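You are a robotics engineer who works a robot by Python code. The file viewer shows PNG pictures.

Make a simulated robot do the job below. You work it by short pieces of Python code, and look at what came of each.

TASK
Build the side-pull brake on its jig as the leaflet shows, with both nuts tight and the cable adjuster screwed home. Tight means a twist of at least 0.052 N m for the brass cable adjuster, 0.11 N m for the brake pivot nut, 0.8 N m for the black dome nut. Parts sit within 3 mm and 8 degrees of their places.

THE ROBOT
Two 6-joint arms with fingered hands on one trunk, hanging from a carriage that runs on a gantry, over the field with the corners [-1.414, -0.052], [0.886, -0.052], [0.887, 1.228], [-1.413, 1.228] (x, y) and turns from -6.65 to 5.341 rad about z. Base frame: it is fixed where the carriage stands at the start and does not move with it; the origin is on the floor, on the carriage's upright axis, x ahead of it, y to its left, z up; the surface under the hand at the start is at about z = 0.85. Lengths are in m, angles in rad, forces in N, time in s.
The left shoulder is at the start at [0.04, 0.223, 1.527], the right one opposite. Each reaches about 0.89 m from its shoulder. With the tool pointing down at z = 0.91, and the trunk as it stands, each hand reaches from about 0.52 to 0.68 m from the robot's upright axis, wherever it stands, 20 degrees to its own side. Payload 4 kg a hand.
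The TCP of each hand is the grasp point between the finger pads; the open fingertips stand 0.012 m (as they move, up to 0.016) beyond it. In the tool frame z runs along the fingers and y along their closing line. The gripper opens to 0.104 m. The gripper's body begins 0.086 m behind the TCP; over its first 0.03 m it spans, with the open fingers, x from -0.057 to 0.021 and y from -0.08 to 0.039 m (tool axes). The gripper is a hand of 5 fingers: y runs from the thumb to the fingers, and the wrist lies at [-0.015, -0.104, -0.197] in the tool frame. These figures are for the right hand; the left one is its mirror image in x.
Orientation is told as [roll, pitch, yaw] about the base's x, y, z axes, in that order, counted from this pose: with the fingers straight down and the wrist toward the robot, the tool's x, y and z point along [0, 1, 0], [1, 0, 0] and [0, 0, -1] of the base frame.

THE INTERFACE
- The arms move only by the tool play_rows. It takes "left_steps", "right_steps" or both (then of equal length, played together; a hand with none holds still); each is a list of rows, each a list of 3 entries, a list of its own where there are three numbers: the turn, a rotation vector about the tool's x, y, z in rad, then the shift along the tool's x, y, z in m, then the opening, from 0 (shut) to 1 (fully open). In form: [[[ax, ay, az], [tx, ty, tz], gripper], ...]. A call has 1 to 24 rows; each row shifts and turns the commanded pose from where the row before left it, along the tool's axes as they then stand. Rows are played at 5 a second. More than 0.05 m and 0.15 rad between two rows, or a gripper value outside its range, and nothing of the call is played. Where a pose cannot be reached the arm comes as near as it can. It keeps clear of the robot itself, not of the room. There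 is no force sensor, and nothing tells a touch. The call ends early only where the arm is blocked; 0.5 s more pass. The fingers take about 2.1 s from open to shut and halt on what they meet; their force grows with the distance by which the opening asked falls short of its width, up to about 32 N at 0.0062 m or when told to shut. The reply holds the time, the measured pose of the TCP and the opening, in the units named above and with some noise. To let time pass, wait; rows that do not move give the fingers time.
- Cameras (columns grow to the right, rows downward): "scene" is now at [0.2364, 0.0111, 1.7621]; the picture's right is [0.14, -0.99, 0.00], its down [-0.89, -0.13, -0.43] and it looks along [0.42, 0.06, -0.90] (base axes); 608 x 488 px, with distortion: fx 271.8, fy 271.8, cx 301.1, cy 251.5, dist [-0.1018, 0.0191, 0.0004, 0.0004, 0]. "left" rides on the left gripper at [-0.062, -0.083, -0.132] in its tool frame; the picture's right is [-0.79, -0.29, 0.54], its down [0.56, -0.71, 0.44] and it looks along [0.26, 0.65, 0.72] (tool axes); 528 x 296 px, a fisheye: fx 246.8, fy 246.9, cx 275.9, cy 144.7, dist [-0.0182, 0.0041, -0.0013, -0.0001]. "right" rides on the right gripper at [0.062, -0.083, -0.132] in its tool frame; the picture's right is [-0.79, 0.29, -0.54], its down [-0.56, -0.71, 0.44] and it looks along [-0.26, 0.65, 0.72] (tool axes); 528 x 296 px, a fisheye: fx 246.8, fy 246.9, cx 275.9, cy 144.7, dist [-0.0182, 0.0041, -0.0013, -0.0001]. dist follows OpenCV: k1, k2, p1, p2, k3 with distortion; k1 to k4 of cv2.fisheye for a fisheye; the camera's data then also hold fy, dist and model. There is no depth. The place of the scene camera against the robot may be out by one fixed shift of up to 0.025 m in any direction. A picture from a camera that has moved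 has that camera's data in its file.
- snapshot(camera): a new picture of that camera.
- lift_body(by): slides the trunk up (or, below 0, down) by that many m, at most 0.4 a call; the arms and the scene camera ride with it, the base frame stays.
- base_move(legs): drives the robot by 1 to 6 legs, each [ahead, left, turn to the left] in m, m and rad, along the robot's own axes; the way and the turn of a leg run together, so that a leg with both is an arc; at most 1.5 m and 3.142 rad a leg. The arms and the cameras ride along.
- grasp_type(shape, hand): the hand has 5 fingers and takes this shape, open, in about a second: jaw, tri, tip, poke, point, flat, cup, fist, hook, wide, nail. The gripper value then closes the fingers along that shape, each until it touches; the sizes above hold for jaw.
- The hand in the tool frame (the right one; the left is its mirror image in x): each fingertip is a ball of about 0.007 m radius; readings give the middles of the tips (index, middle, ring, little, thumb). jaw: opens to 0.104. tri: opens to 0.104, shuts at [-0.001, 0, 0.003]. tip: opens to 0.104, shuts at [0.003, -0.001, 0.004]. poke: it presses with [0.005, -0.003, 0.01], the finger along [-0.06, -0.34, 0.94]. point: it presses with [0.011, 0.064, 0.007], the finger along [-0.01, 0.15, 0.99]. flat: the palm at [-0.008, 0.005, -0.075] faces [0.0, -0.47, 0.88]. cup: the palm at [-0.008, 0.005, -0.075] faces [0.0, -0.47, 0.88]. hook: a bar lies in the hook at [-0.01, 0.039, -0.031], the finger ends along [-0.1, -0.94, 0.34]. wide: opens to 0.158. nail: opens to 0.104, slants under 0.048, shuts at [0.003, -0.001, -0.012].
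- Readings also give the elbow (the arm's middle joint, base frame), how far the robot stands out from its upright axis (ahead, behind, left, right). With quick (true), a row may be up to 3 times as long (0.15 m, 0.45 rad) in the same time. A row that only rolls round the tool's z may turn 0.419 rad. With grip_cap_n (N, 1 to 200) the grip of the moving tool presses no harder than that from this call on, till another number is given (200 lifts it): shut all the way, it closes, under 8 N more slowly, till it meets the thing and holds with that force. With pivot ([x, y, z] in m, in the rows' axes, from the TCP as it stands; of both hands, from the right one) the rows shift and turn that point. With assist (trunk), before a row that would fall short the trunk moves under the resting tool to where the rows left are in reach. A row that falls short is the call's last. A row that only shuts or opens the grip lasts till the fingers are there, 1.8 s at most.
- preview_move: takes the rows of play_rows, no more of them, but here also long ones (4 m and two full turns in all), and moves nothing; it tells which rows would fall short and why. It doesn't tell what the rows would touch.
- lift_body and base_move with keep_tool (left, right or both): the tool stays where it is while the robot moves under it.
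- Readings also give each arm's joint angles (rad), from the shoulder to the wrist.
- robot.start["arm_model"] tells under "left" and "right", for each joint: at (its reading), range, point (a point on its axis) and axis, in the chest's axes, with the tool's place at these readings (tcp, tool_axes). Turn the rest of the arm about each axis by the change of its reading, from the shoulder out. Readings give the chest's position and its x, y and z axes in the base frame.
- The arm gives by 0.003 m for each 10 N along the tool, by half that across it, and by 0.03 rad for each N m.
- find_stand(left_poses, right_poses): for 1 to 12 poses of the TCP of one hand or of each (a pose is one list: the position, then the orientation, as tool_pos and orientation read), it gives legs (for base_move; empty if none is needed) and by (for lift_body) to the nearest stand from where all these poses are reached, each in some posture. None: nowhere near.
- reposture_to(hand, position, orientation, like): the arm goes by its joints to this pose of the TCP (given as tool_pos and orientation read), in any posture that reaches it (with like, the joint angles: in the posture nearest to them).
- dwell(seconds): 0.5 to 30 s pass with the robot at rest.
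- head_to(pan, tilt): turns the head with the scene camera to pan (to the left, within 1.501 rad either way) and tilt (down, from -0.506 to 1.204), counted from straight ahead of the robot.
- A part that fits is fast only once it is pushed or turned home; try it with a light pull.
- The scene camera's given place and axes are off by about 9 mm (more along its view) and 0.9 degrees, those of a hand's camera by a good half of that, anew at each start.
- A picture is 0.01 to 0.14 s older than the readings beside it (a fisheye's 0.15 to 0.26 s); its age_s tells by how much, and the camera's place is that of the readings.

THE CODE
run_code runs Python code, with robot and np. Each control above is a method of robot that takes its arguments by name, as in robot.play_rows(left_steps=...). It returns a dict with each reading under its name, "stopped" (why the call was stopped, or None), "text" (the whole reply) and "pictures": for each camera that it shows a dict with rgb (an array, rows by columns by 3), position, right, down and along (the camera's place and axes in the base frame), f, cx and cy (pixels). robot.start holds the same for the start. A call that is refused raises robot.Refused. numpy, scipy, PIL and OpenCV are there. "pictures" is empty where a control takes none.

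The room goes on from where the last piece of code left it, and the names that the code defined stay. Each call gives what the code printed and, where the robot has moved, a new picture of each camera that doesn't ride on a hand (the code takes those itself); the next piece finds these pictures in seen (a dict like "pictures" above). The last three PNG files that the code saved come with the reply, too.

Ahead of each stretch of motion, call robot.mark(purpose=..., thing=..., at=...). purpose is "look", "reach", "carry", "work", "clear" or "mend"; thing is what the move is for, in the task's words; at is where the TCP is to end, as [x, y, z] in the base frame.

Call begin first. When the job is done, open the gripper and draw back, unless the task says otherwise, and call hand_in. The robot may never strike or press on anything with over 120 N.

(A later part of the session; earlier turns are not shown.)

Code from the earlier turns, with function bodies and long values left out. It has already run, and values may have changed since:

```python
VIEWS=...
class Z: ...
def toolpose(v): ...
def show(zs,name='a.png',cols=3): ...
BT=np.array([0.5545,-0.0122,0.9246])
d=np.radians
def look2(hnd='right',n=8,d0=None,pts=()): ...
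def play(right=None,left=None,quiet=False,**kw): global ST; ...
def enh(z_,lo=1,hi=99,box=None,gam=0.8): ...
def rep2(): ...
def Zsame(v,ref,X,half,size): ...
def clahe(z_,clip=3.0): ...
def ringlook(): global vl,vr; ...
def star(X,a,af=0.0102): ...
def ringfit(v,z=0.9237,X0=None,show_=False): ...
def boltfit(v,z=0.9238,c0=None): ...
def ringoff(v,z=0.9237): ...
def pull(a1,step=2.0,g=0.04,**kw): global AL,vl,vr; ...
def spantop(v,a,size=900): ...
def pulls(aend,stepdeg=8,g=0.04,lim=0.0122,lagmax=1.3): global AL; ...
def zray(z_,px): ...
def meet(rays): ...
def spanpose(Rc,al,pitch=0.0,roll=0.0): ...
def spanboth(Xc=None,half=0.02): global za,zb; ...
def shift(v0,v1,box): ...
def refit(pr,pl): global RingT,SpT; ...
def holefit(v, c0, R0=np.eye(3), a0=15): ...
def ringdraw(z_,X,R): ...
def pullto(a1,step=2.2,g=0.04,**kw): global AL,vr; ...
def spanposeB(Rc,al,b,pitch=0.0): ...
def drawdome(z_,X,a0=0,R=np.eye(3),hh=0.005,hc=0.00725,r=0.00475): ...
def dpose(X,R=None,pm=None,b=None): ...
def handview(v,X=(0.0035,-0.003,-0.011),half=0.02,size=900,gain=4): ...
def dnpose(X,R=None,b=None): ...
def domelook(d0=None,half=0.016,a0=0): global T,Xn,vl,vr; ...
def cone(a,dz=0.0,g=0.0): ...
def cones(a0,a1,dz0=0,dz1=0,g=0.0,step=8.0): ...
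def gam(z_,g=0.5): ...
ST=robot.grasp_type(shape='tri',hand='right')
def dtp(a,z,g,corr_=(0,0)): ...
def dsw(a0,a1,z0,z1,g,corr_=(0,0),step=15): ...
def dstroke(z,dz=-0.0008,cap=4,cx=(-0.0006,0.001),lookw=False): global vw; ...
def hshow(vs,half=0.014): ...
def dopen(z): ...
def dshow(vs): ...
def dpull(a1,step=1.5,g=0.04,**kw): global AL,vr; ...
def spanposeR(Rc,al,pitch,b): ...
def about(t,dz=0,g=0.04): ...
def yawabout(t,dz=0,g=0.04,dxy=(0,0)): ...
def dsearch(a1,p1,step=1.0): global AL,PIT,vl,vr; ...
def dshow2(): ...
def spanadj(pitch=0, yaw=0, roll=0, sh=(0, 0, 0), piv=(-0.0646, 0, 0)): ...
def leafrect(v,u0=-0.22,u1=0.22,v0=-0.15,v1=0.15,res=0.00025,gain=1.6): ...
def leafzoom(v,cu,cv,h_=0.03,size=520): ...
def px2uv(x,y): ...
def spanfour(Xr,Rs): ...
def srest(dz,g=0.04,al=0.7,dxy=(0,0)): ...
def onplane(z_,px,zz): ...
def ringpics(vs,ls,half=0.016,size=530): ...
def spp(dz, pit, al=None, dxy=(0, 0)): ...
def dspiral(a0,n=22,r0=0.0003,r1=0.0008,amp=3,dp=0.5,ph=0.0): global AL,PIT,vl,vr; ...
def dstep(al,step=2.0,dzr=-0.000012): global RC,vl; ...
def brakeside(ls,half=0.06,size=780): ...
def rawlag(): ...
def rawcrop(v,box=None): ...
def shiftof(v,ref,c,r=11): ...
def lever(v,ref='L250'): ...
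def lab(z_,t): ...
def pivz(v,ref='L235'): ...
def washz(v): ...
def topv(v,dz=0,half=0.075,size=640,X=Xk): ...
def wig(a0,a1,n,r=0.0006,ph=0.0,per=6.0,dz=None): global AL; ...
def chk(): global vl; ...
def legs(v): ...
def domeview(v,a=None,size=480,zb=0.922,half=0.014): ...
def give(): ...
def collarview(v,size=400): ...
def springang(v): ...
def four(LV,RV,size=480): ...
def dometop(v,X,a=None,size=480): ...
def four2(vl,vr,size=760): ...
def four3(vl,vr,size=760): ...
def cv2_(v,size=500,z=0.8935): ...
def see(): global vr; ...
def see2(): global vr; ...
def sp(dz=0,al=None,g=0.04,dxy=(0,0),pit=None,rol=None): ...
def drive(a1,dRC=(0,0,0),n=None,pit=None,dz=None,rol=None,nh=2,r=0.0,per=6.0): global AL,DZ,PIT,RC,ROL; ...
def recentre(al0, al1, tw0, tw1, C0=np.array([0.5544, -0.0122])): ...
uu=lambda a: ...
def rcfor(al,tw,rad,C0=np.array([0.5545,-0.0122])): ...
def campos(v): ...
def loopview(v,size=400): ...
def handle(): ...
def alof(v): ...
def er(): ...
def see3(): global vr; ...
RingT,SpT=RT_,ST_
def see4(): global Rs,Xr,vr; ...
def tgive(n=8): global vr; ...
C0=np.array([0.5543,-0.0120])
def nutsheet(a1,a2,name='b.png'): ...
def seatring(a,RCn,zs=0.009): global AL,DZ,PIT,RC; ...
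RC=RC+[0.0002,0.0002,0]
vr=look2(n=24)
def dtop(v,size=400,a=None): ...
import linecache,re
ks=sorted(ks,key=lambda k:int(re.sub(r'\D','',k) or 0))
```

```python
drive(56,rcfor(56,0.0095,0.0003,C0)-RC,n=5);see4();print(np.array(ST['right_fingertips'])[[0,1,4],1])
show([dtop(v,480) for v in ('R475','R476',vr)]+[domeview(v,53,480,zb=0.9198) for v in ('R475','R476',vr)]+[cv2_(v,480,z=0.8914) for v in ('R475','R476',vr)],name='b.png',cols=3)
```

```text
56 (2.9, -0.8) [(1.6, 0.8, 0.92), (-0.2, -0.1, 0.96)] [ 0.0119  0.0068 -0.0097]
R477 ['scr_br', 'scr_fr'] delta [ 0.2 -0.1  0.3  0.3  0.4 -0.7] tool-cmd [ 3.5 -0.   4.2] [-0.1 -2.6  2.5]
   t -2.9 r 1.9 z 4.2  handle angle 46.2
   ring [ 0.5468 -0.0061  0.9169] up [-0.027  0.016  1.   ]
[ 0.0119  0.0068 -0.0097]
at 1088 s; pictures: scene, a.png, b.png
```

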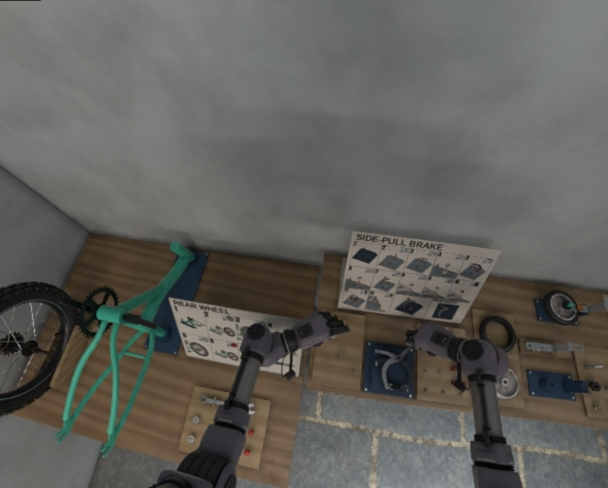

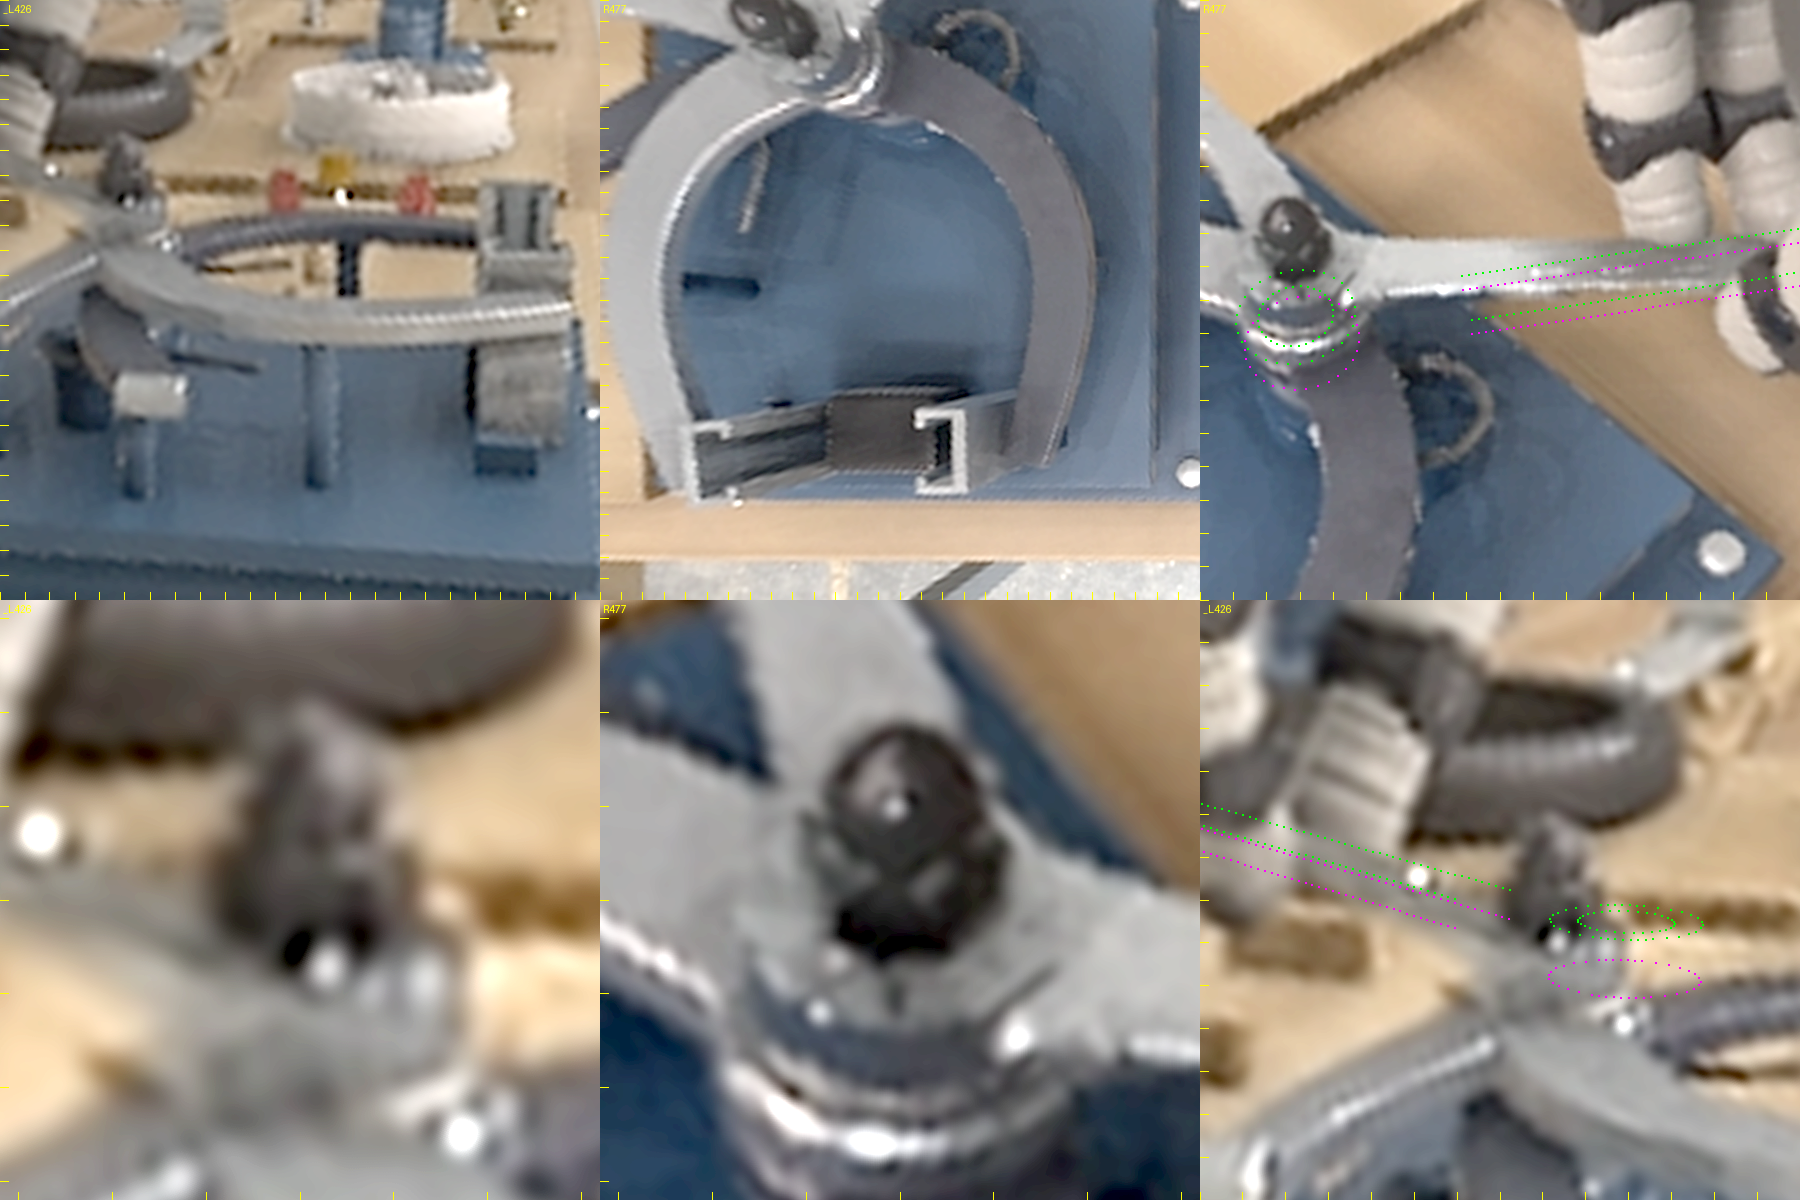

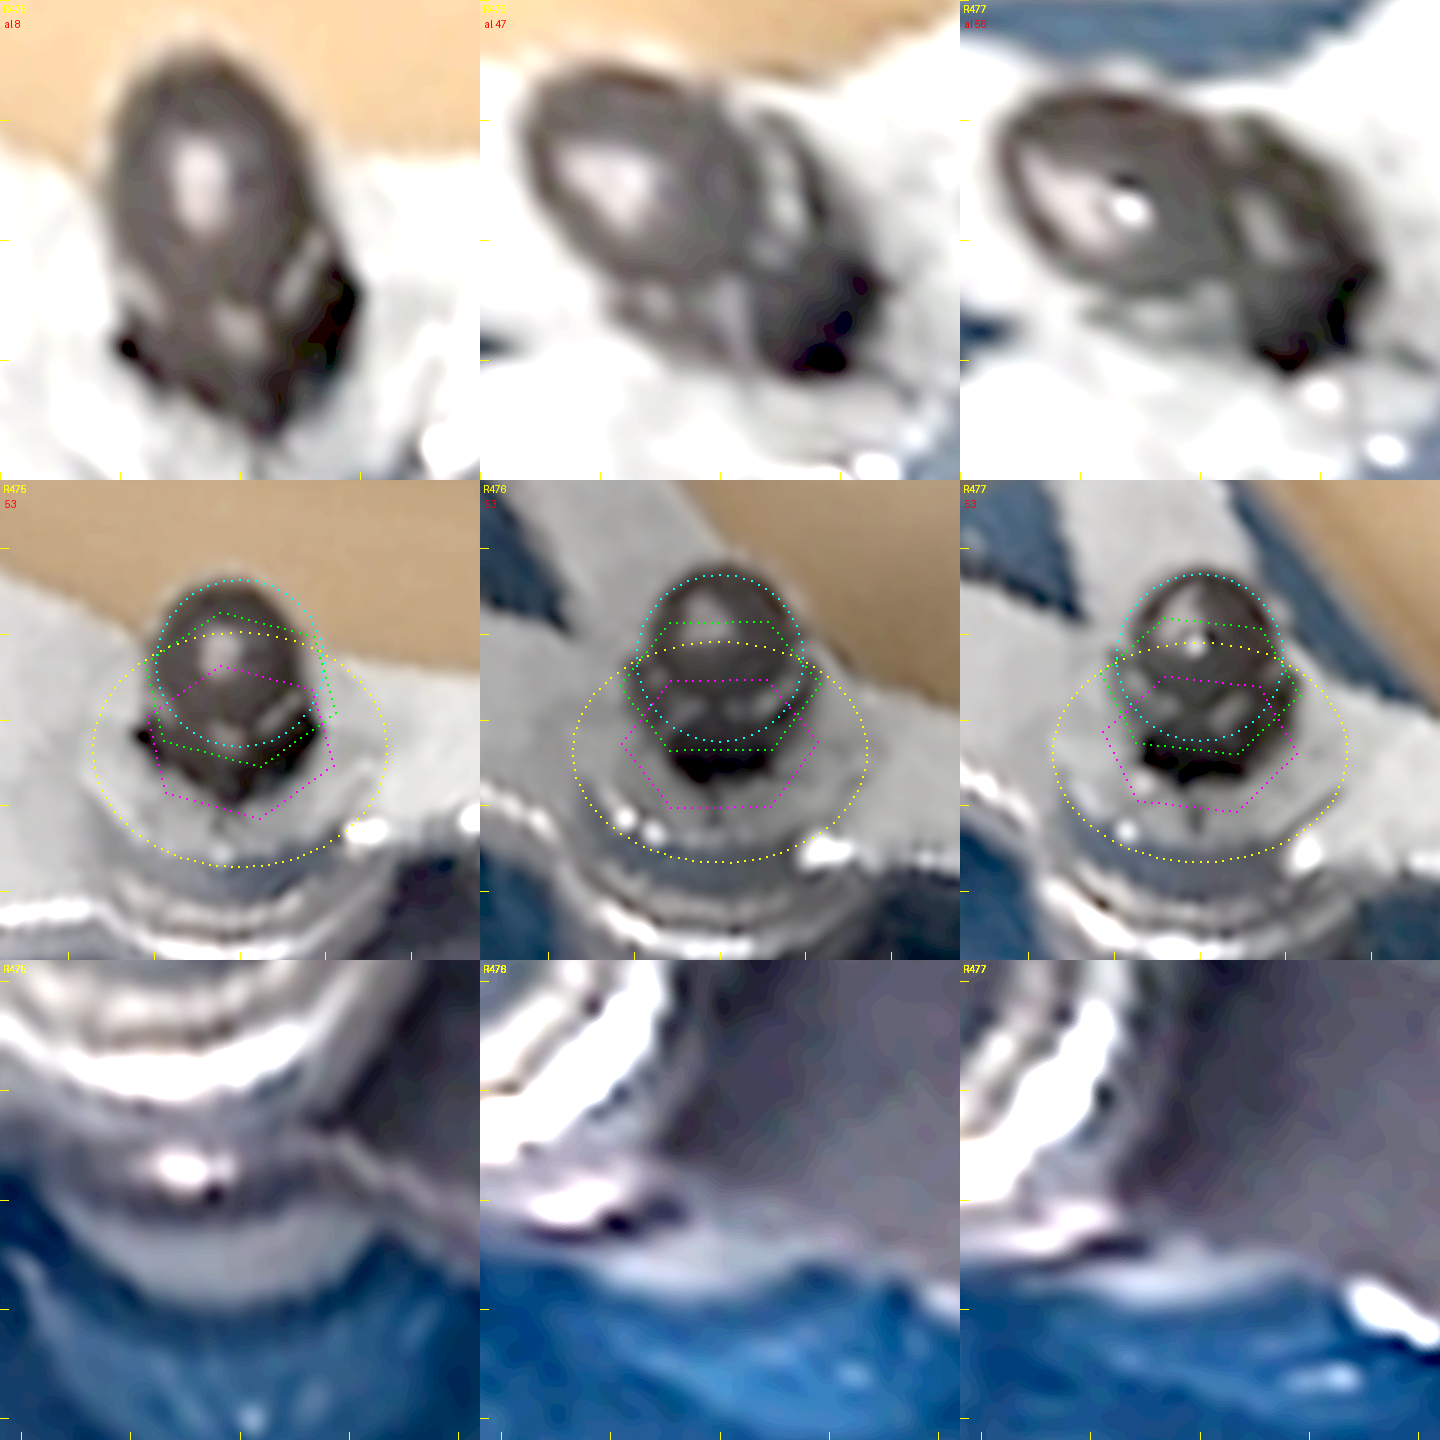

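```python
drive(65,rcfor(65,0.0095,0.0003,C0)-RC,n=4);chk();vr=look2(n=8);er();vA=vr
drive(54,rcfor(54,0.0,0.0,C0)-RC,n=5,nh=0,rol=0,pit=-1.0)
seq=[(-0.0094,51.5,-2),(-0.009,54,-2.5),(-0.0086,50.5,-2.5),(-0.008,53,-2.5)]
play(right=[sp(z_,a,pit=d(p_)) for z_,a,p_ in seq]+[sp(-0.008,52,pit=d(-2.5))]*2,quiet=True);AL=52;DZ=-0.008;PIT=d(-2.5);see4()
```

```text
65 (2.9, -1.0) [(1.2, 0.7, 0.9), (-0.1, 0.0, 0.96)] [ 0.0119  0.0068 -0.0097]
R478 ['scr_br', 'scr_fr'] delta [ 0.  -0.1  0.5  0.5  0.2 -0.8] tool-cmd [3.2 0.8 4.6] [-3.1  2.   0.9]
   t -2.5 r 2.0 z 4.6  handle angle 54.7
52 (2.3, -0.3) [(2.1, 0.6, 0.86), (-0.1, 0.2, 0.96)] [ 0.0119  0.0085 -0.0092]
R479 ['scr_br', 'scr_fr'] delta [-0.3 -0.4  0.7  1.  -0.5 -0.4] tool-cmd [4.4 0.2 4.7] [-6.2 -2.4  5.8]
   t -3.3 r 2.9 z 4.7  handle angle 50.8
   ring [ 0.5547 -0.0118  0.9218] up [-0.024 -0.032  0.999]
at 1092 s; pictures: scene, a.png
```

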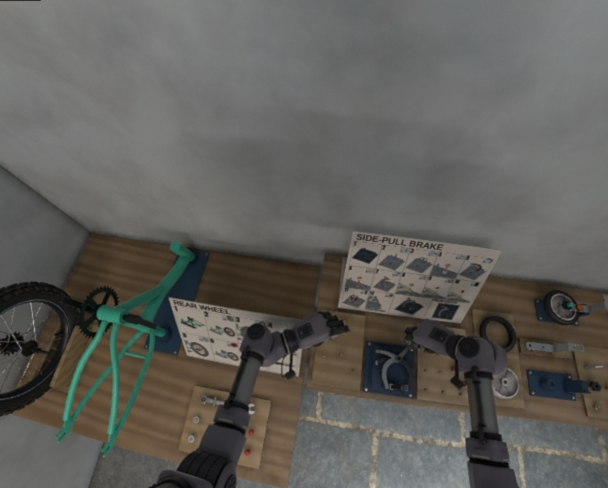

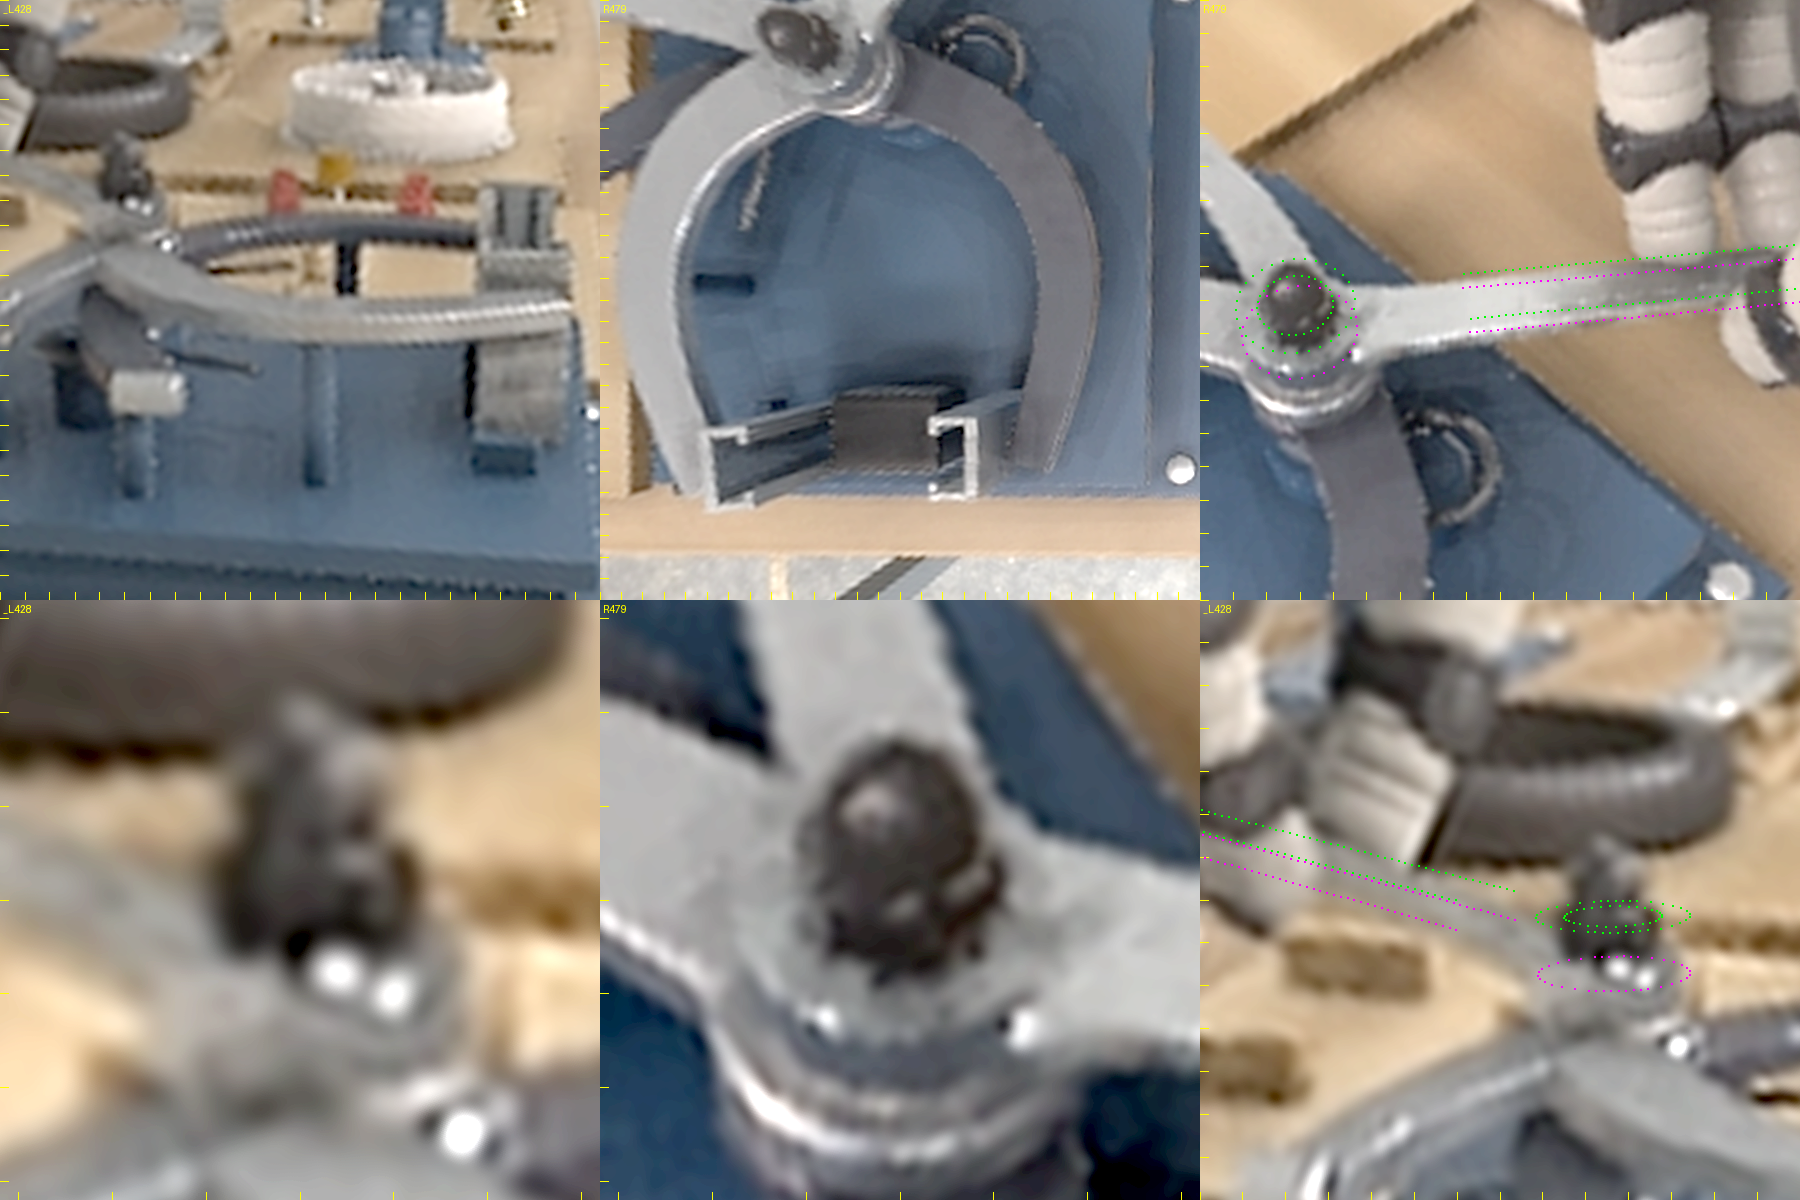

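```python
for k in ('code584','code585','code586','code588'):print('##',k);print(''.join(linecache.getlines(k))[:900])
Xv=np.array([BT[0],BT[1],0.921])
show([enh(Zsame(v,'L140',Xv,0.016,450),0.5,99.5) for v in ('L427','L428')]+[domeview(v,56,450,zb=0.9198) for v in ('R478','R479')],cols=4)
```

```text
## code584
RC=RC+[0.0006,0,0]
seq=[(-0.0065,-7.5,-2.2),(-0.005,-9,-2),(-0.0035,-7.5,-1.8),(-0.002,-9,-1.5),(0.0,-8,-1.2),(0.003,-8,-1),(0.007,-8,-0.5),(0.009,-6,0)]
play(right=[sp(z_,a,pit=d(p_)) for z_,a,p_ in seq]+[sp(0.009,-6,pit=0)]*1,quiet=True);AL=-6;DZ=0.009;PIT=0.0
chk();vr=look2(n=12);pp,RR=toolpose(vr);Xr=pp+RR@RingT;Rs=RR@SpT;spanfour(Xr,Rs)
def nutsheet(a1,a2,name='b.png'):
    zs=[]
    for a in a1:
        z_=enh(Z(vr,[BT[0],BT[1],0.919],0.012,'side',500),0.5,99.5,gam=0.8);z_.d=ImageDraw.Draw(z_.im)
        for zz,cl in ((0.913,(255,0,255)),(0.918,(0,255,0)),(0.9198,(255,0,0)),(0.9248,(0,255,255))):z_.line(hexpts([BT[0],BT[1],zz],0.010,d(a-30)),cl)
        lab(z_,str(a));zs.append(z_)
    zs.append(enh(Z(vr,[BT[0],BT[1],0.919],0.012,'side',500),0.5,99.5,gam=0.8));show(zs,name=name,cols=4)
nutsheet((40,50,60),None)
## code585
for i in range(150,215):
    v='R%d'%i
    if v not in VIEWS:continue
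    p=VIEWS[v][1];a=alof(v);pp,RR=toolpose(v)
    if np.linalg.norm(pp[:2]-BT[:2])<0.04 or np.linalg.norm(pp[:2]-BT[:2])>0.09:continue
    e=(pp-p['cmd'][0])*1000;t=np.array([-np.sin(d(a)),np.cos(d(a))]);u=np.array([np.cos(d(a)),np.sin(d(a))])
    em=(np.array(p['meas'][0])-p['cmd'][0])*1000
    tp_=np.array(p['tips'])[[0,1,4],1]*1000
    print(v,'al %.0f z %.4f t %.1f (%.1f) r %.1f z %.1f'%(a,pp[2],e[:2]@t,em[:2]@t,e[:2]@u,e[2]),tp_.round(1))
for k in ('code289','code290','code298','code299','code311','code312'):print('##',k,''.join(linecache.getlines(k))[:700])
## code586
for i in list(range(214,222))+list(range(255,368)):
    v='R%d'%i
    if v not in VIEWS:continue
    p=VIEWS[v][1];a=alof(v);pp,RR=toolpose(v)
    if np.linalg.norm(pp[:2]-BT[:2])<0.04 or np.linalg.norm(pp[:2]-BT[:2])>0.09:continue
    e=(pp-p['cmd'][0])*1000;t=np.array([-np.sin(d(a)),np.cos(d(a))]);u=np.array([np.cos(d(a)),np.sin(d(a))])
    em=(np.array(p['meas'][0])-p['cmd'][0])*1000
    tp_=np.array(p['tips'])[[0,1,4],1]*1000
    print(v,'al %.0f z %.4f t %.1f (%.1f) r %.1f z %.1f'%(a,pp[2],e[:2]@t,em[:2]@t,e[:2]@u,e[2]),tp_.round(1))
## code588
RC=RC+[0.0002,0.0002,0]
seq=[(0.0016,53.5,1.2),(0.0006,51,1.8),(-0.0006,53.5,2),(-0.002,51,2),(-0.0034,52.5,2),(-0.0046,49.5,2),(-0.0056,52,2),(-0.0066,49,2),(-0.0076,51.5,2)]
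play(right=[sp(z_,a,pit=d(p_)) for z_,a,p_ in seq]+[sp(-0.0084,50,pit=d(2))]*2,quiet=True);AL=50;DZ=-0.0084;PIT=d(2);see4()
at 1092 s; pictures: a.png
```

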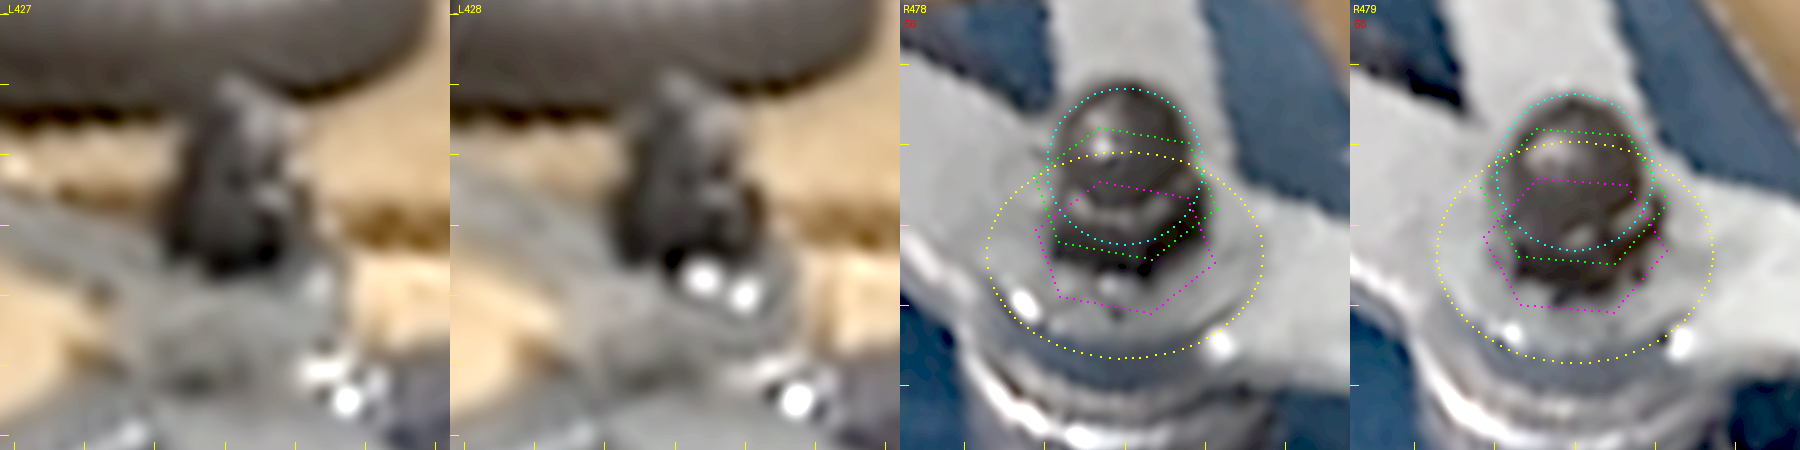

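```python
seq=[(-0.0072,54.5,-2.5),(-0.0064,51.5,-2.5),(-0.0056,54.5,-2.5),(-0.0048,52,-2.5)]
play(right=[sp(z_,a,pit=d(p_)) for z_,a,p_ in seq]+[sp(-0.0045,53,pit=d(-2.5))]*2,quiet=True);AL=53;DZ=-0.0045;PIT=d(-2.5);see4()
```

```text
53 (2.1, -0.7) [(0.9, 1.1, 0.82), (-0.2, 0.3, 0.94)] [ 0.0119  0.0076 -0.0084]
R480 ['scr_br', 'scr_fr'] delta [-0.2 -0.  -0.4  0.1 -0.5 -0.3] tool-cmd [3.8 1.2 4.5] [-4.3 -0.9  0.6]
   t -2.3 r 3.2 z 4.5  handle angle 50.9
   ring [ 0.5544 -0.0111  0.9251] up [-0.022 -0.035  0.999]
at 1094 s; pictures: scene, a.png
```

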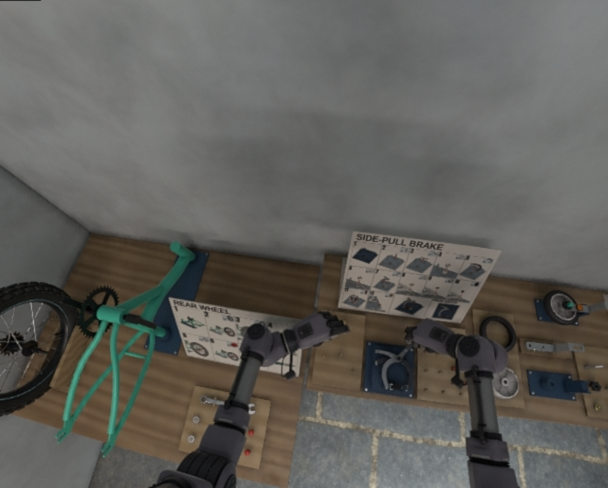

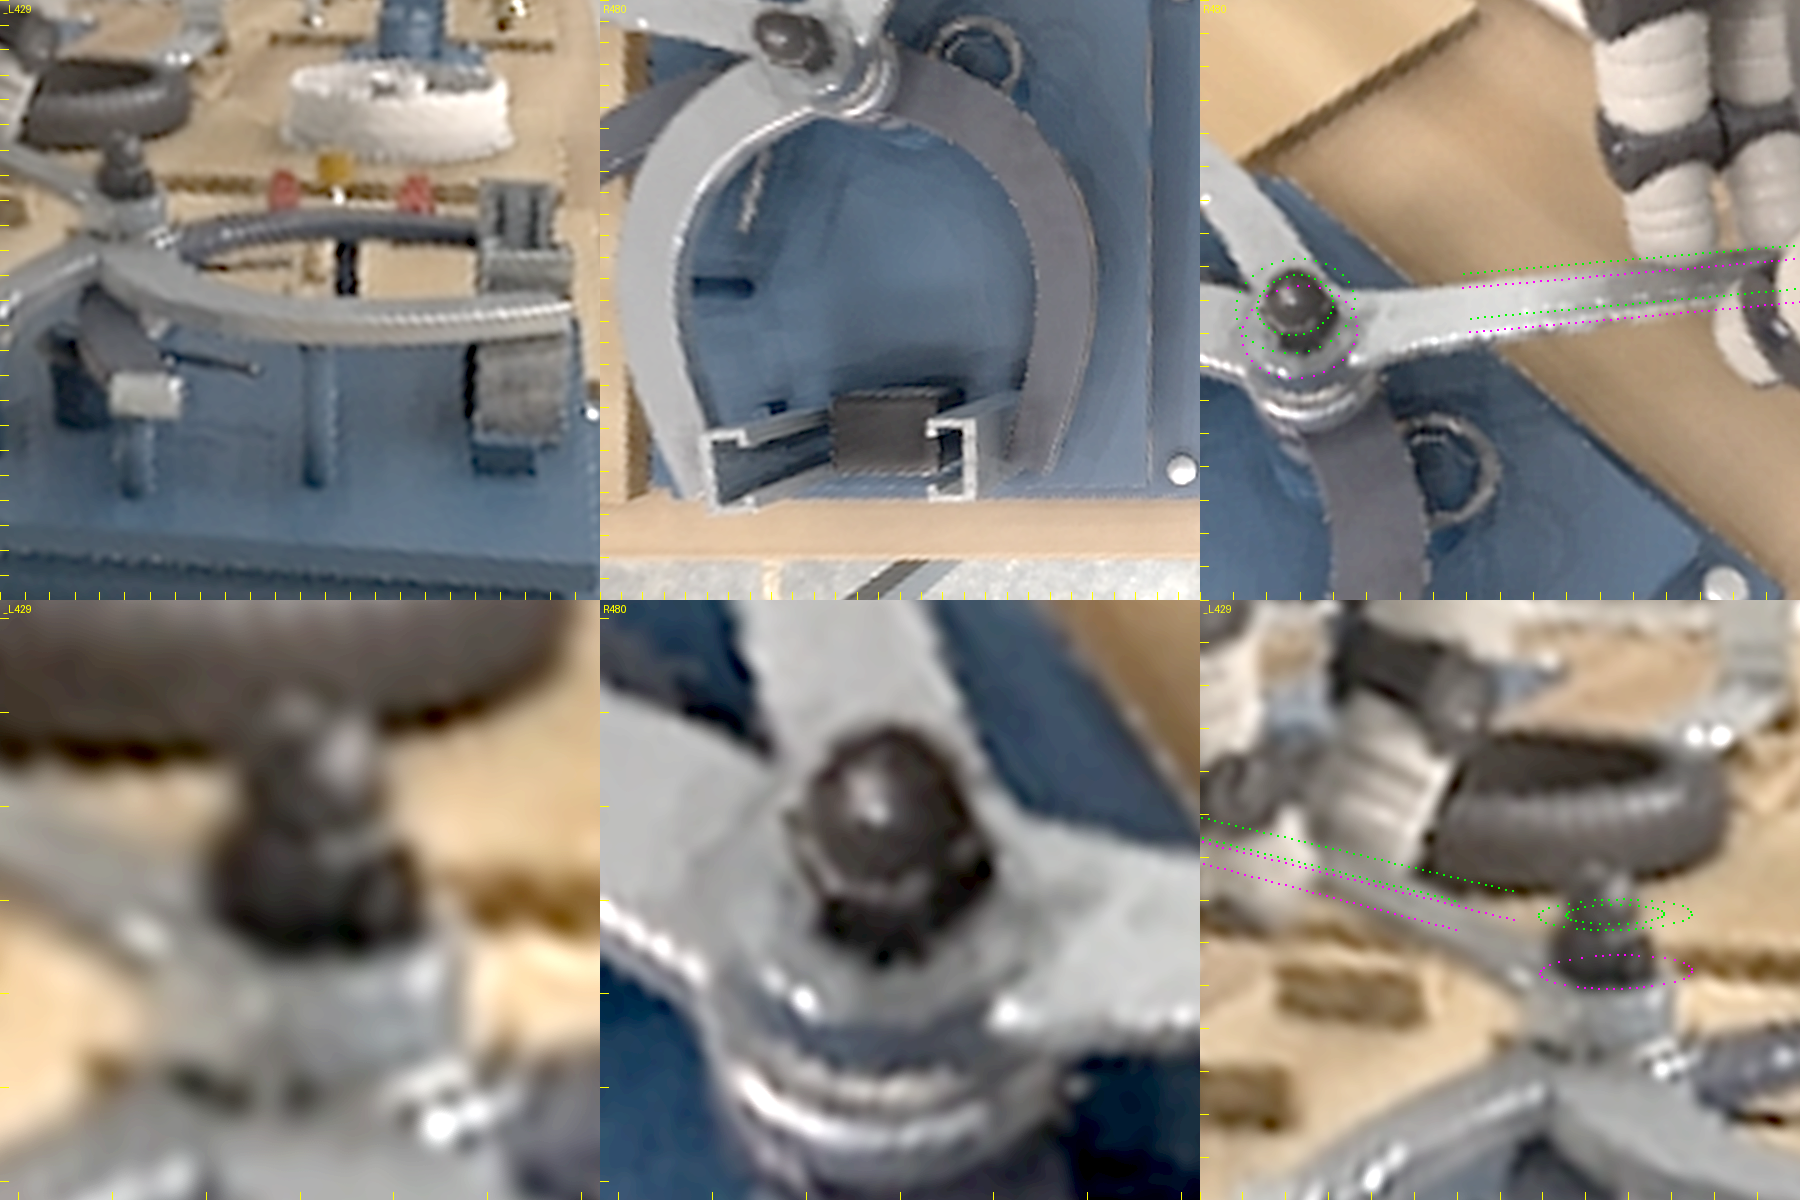

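```python
for i in range(440,481):
    v='R%d'%i
    if v in VIEWS:
        p=VIEWS[v][1];tp_=np.array(p['tips'])*1000;print(v,'al %.0f'%alof(v),tp_[[0,1,4],1].round(1),tp_[[0,1,4],2].round(1),'gap %.1f'%(tp_[:2,1].mean()-tp_[4,1]))
vs=['R467','R471','R479',vr]
show([gam(handview(v,(0.01,0.0,0.004),0.03,480,gain=1),0.7) for v in vs]+[gam(Zsame(v,'L140',np.array([0.525,-0.05,0.92]),0.04,480),0.8) for v in ('L425','L427','L428','L429')],cols=4)
```

```text
R440 al 74 [ 12.    6.7 -10.6] [4.5 3.8 2. ] gap 19.9
R441 al 55 [10.5  9.3 -8.7] [3.1 3.5 1.6] gap 18.6
R442 al 76 [ 12.2   7.8 -10. ] [4.2 3.2 2.3] gap 20.0
R443 al 62 [12.1  7.8 -9.9] [3.3 4.8 1.5] gap 19.9
R444 al 59 [11.1  7.8 -9.9] [3.6 4.8 1.5] gap 19.4
R445 al 53 [ 10.9   8.5 -10.3] [3.  3.1 1.3] gap 20.0
R446 al 61 [ 10.9   8.5 -10. ] [3.  3.1 2. ] gap 19.7
R447 al 57 [10.9  8.5 -8.6] [3.  3.1 2.6] gap 18.3
R448 al 57 [10.9  8.5 -8.6] [3.  3.1 2.6] gap 18.3
R449 al 53 [10.9  8.5 -8.6] [3.  3.1 2.6] gap 18.3
R450 al 52 [10.9  8.9 -8.6] [3.  2.1 2.6] gap 18.5
R451 al 52 [10.9  8.9 -8.6] [3.  2.1 2.6] gap 18.5
R452 al 40 [10.9  9.4 -8.6] [3.  5.2 2.6] gap 18.8
R453 al 33 [10.9  9.4 -8.6] [3.  5.2 2.6] gap 18.8
R454 al 28 [10.9  9.4 -9.3] [3.  5.2 2.2] gap 19.4
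R455 al 23 [10.9  9.4 -9.3] [3.  5.2 2.2] gap 19.4
R456 al 8 [10.9  9.4 -9. ] [3.  5.2 2.3] gap 19.1
R457 al -7 [10.9  9.4 -9. ] [3.  5.2 2.3] gap 19.1
R458 al -17 [10.9  9.4 -9. ] [3.  5.2 2.3] gap 19.1
R459 al -23 [10.9  9.4 -9. ] [3.  5.2 2.3] gap 19.1
R460 al -28 [10.8  9.4 -9. ] [4.4 5.2 2.3] gap 19.1
R461 al -32 [11.9  9.4 -9. ] [3.2 5.2 2.3] gap 19.6
R462 al -35 [11.9  8.8 -9. ] [3.2 3.1 2.3] gap 19.4
R463 al -38 [11.9  8.8 -9. ] [3.2 3.1 2.3] gap 19.4
R464 al -36 [11.9  8.8 -9. ] [3.2 3.1 2.3] gap 19.4
R465 al -35 [10.6  7.6 -9. ] [4.  2.9 2.3] gap 18.1
R466 al -3 [11.9  7.5 -9.5] [4.  2.8 1.2] gap 19.2
R467 al -9 [11.6  8.9 -9. ] [4.3 2.5 2. ] gap 19.2
R468 al -6 [11.6  8.9 -9. ] [4.3 2.5 2. ] gap 19.2
R469 al 51 [11.6  8.9 -9. ] [4.3 2.5 2. ] gap 19.2
R470 al 50 [10.7  8.9 -9. ] [3.  2.5 2. ] gap 18.8
R471 al 20 [10.7  9.1 -9. ] [3.  3.7 2. ] gap 18.9
R472 al 12 [11.7  9.1 -9. ] [3.9 3.7 2. ] gap 19.4
R473 al 12 [11.7  9.1 -9. ] [3.9 3.7 2. ] gap 19.4
R474 al 8 [12.  10.1 -8. ] [3.8 3.7 1.7] gap 19.1
R475 al 8 [12.  10.1 -8. ] [3.8 3.7 1.7] gap 19.1
R476 al 47 [11.9  6.8 -9.7] [4.1 3.2 1.7] gap 19.1
R477 al 56 [11.9  6.8 -9.7] [4.1 3.2 1.7] gap 19.1
R478 al 65 [11.9  6.8 -9.7] [4.1 3.2 1.7] gap 19.1
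R479 al 52 [11.9  8.5 -9.2] [3.5 3.2 2.1] gap 19.4
R480 al 53 [11.9  7.6 -8.4] [3.5 2.7 1.5] gap 18.1
at 1094 s; pictures: a.png
```

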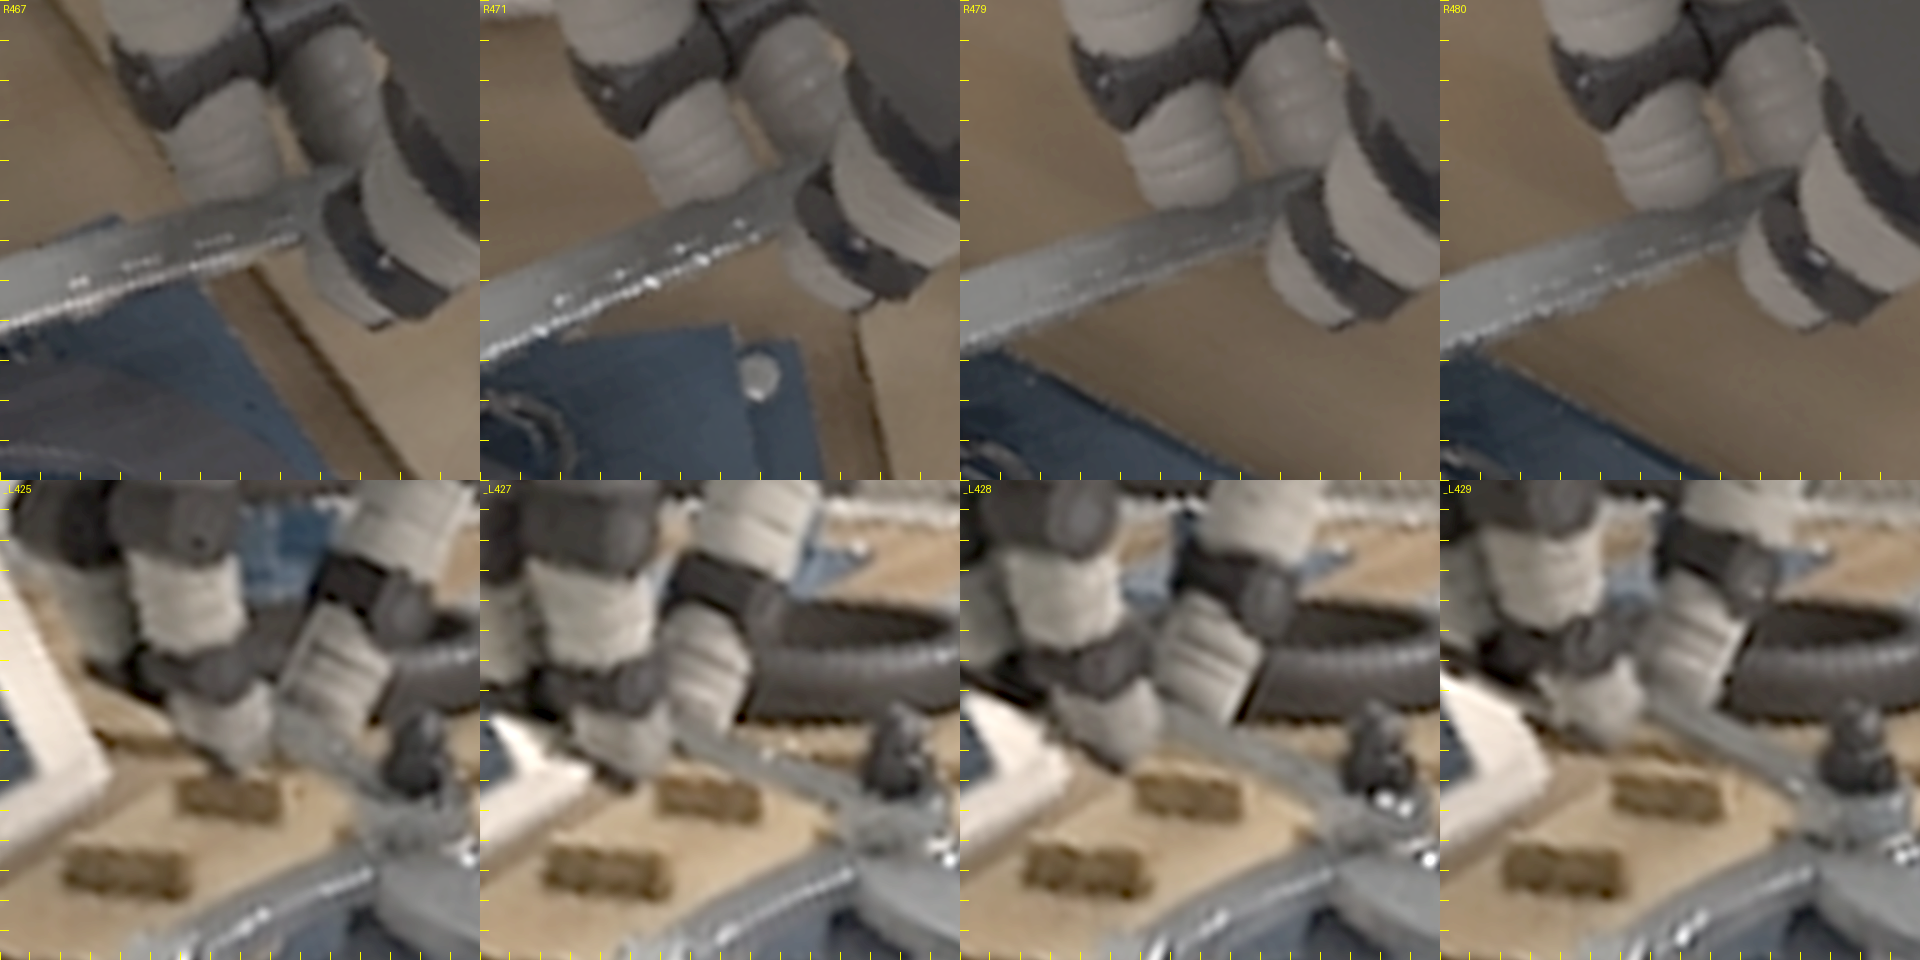

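```python
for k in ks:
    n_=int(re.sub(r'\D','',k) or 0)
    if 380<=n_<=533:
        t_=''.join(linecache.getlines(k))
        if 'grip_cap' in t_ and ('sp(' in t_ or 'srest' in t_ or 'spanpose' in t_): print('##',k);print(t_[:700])
pp,RR=toolpose(vr)
RT_,ST_=spanadj(pitch=d(4.0),yaw=d(-1.0),sh=(0,0,-0.0025));Xr=pp+RR@RT_;Rs=RR@ST_;print(Xr,np.degrees(np.arctan2(Rs[1,0],Rs[0,0])),Rs[:,2],RT_);spanfour(Xr,Rs)
```

```text
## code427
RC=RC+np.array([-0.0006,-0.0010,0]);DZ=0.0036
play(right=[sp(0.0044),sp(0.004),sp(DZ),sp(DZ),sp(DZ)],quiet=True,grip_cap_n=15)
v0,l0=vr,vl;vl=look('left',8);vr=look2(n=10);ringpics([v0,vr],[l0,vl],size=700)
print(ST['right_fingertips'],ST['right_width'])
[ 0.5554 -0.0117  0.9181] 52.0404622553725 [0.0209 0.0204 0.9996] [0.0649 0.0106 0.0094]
at 1094 s; pictures: a.png
```

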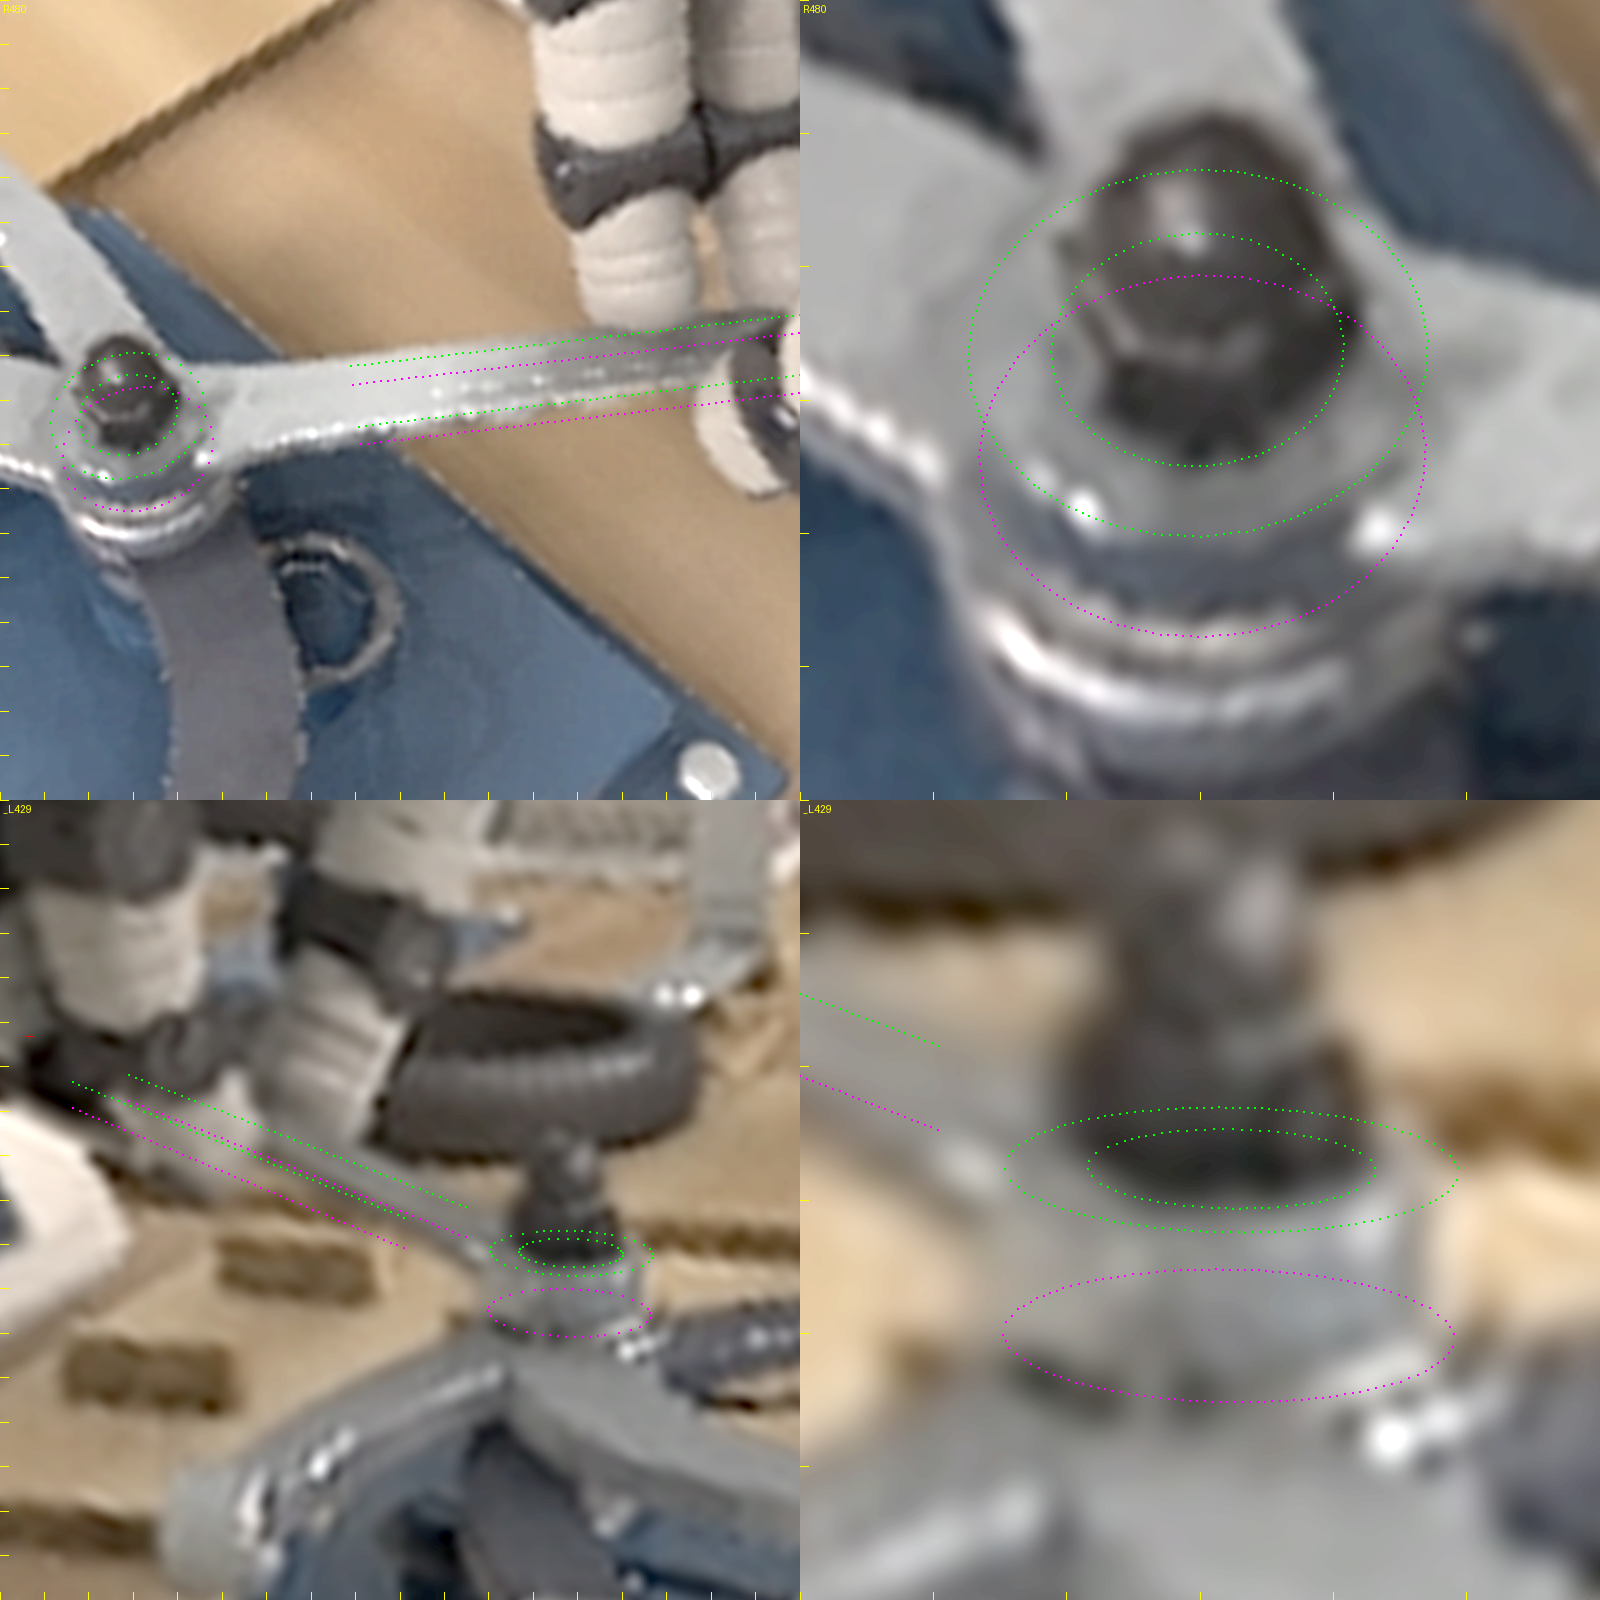

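```python
robot.mark(purpose='mend',thing='spanner',at=list(sp(-0.0115,52,pit=0)[0]))
play(right=[sp(-0.0065,52.5,pit=d(-1.5)),sp(-0.0085,52,pit=d(-0.5)),sp(-0.0098,52,pit=0),sp(-0.0098,52,pit=0,g=0.14)]+[sp(-0.0098,52,pit=0,g=0.14)]*2,quiet=True);AL=52;DZ=-0.0098;PIT=0.0
see4();print(np.array(ST['right_fingertips'])[[0,1,4]])
```

```text
52 (1.6, 1.3) [(2.6, 0.4, 0.79), (-0.4, 0.2, 0.94)] [ 0.0145  0.0143 -0.0149]
R481 ['scr_br', 'scr_fr'] delta [ 0.3 -0.2 -0.2  0.4  0.5 -0.3] tool-cmd [4.4 0.6 4.4] [-5.7 -5.9  7.3]
   t -3.1 r 3.1 z 4.4  handle angle 50.7
   ring [ 0.5546 -0.0115  0.917 ] up [-0.001  0.002  1.   ]
[[ 0.0068  0.0145  0.0041]
 [-0.0095  0.0143  0.0028]
 [ 0.     -0.0149  0.0034]]
at 1096 s; pictures: scene, a.png
```

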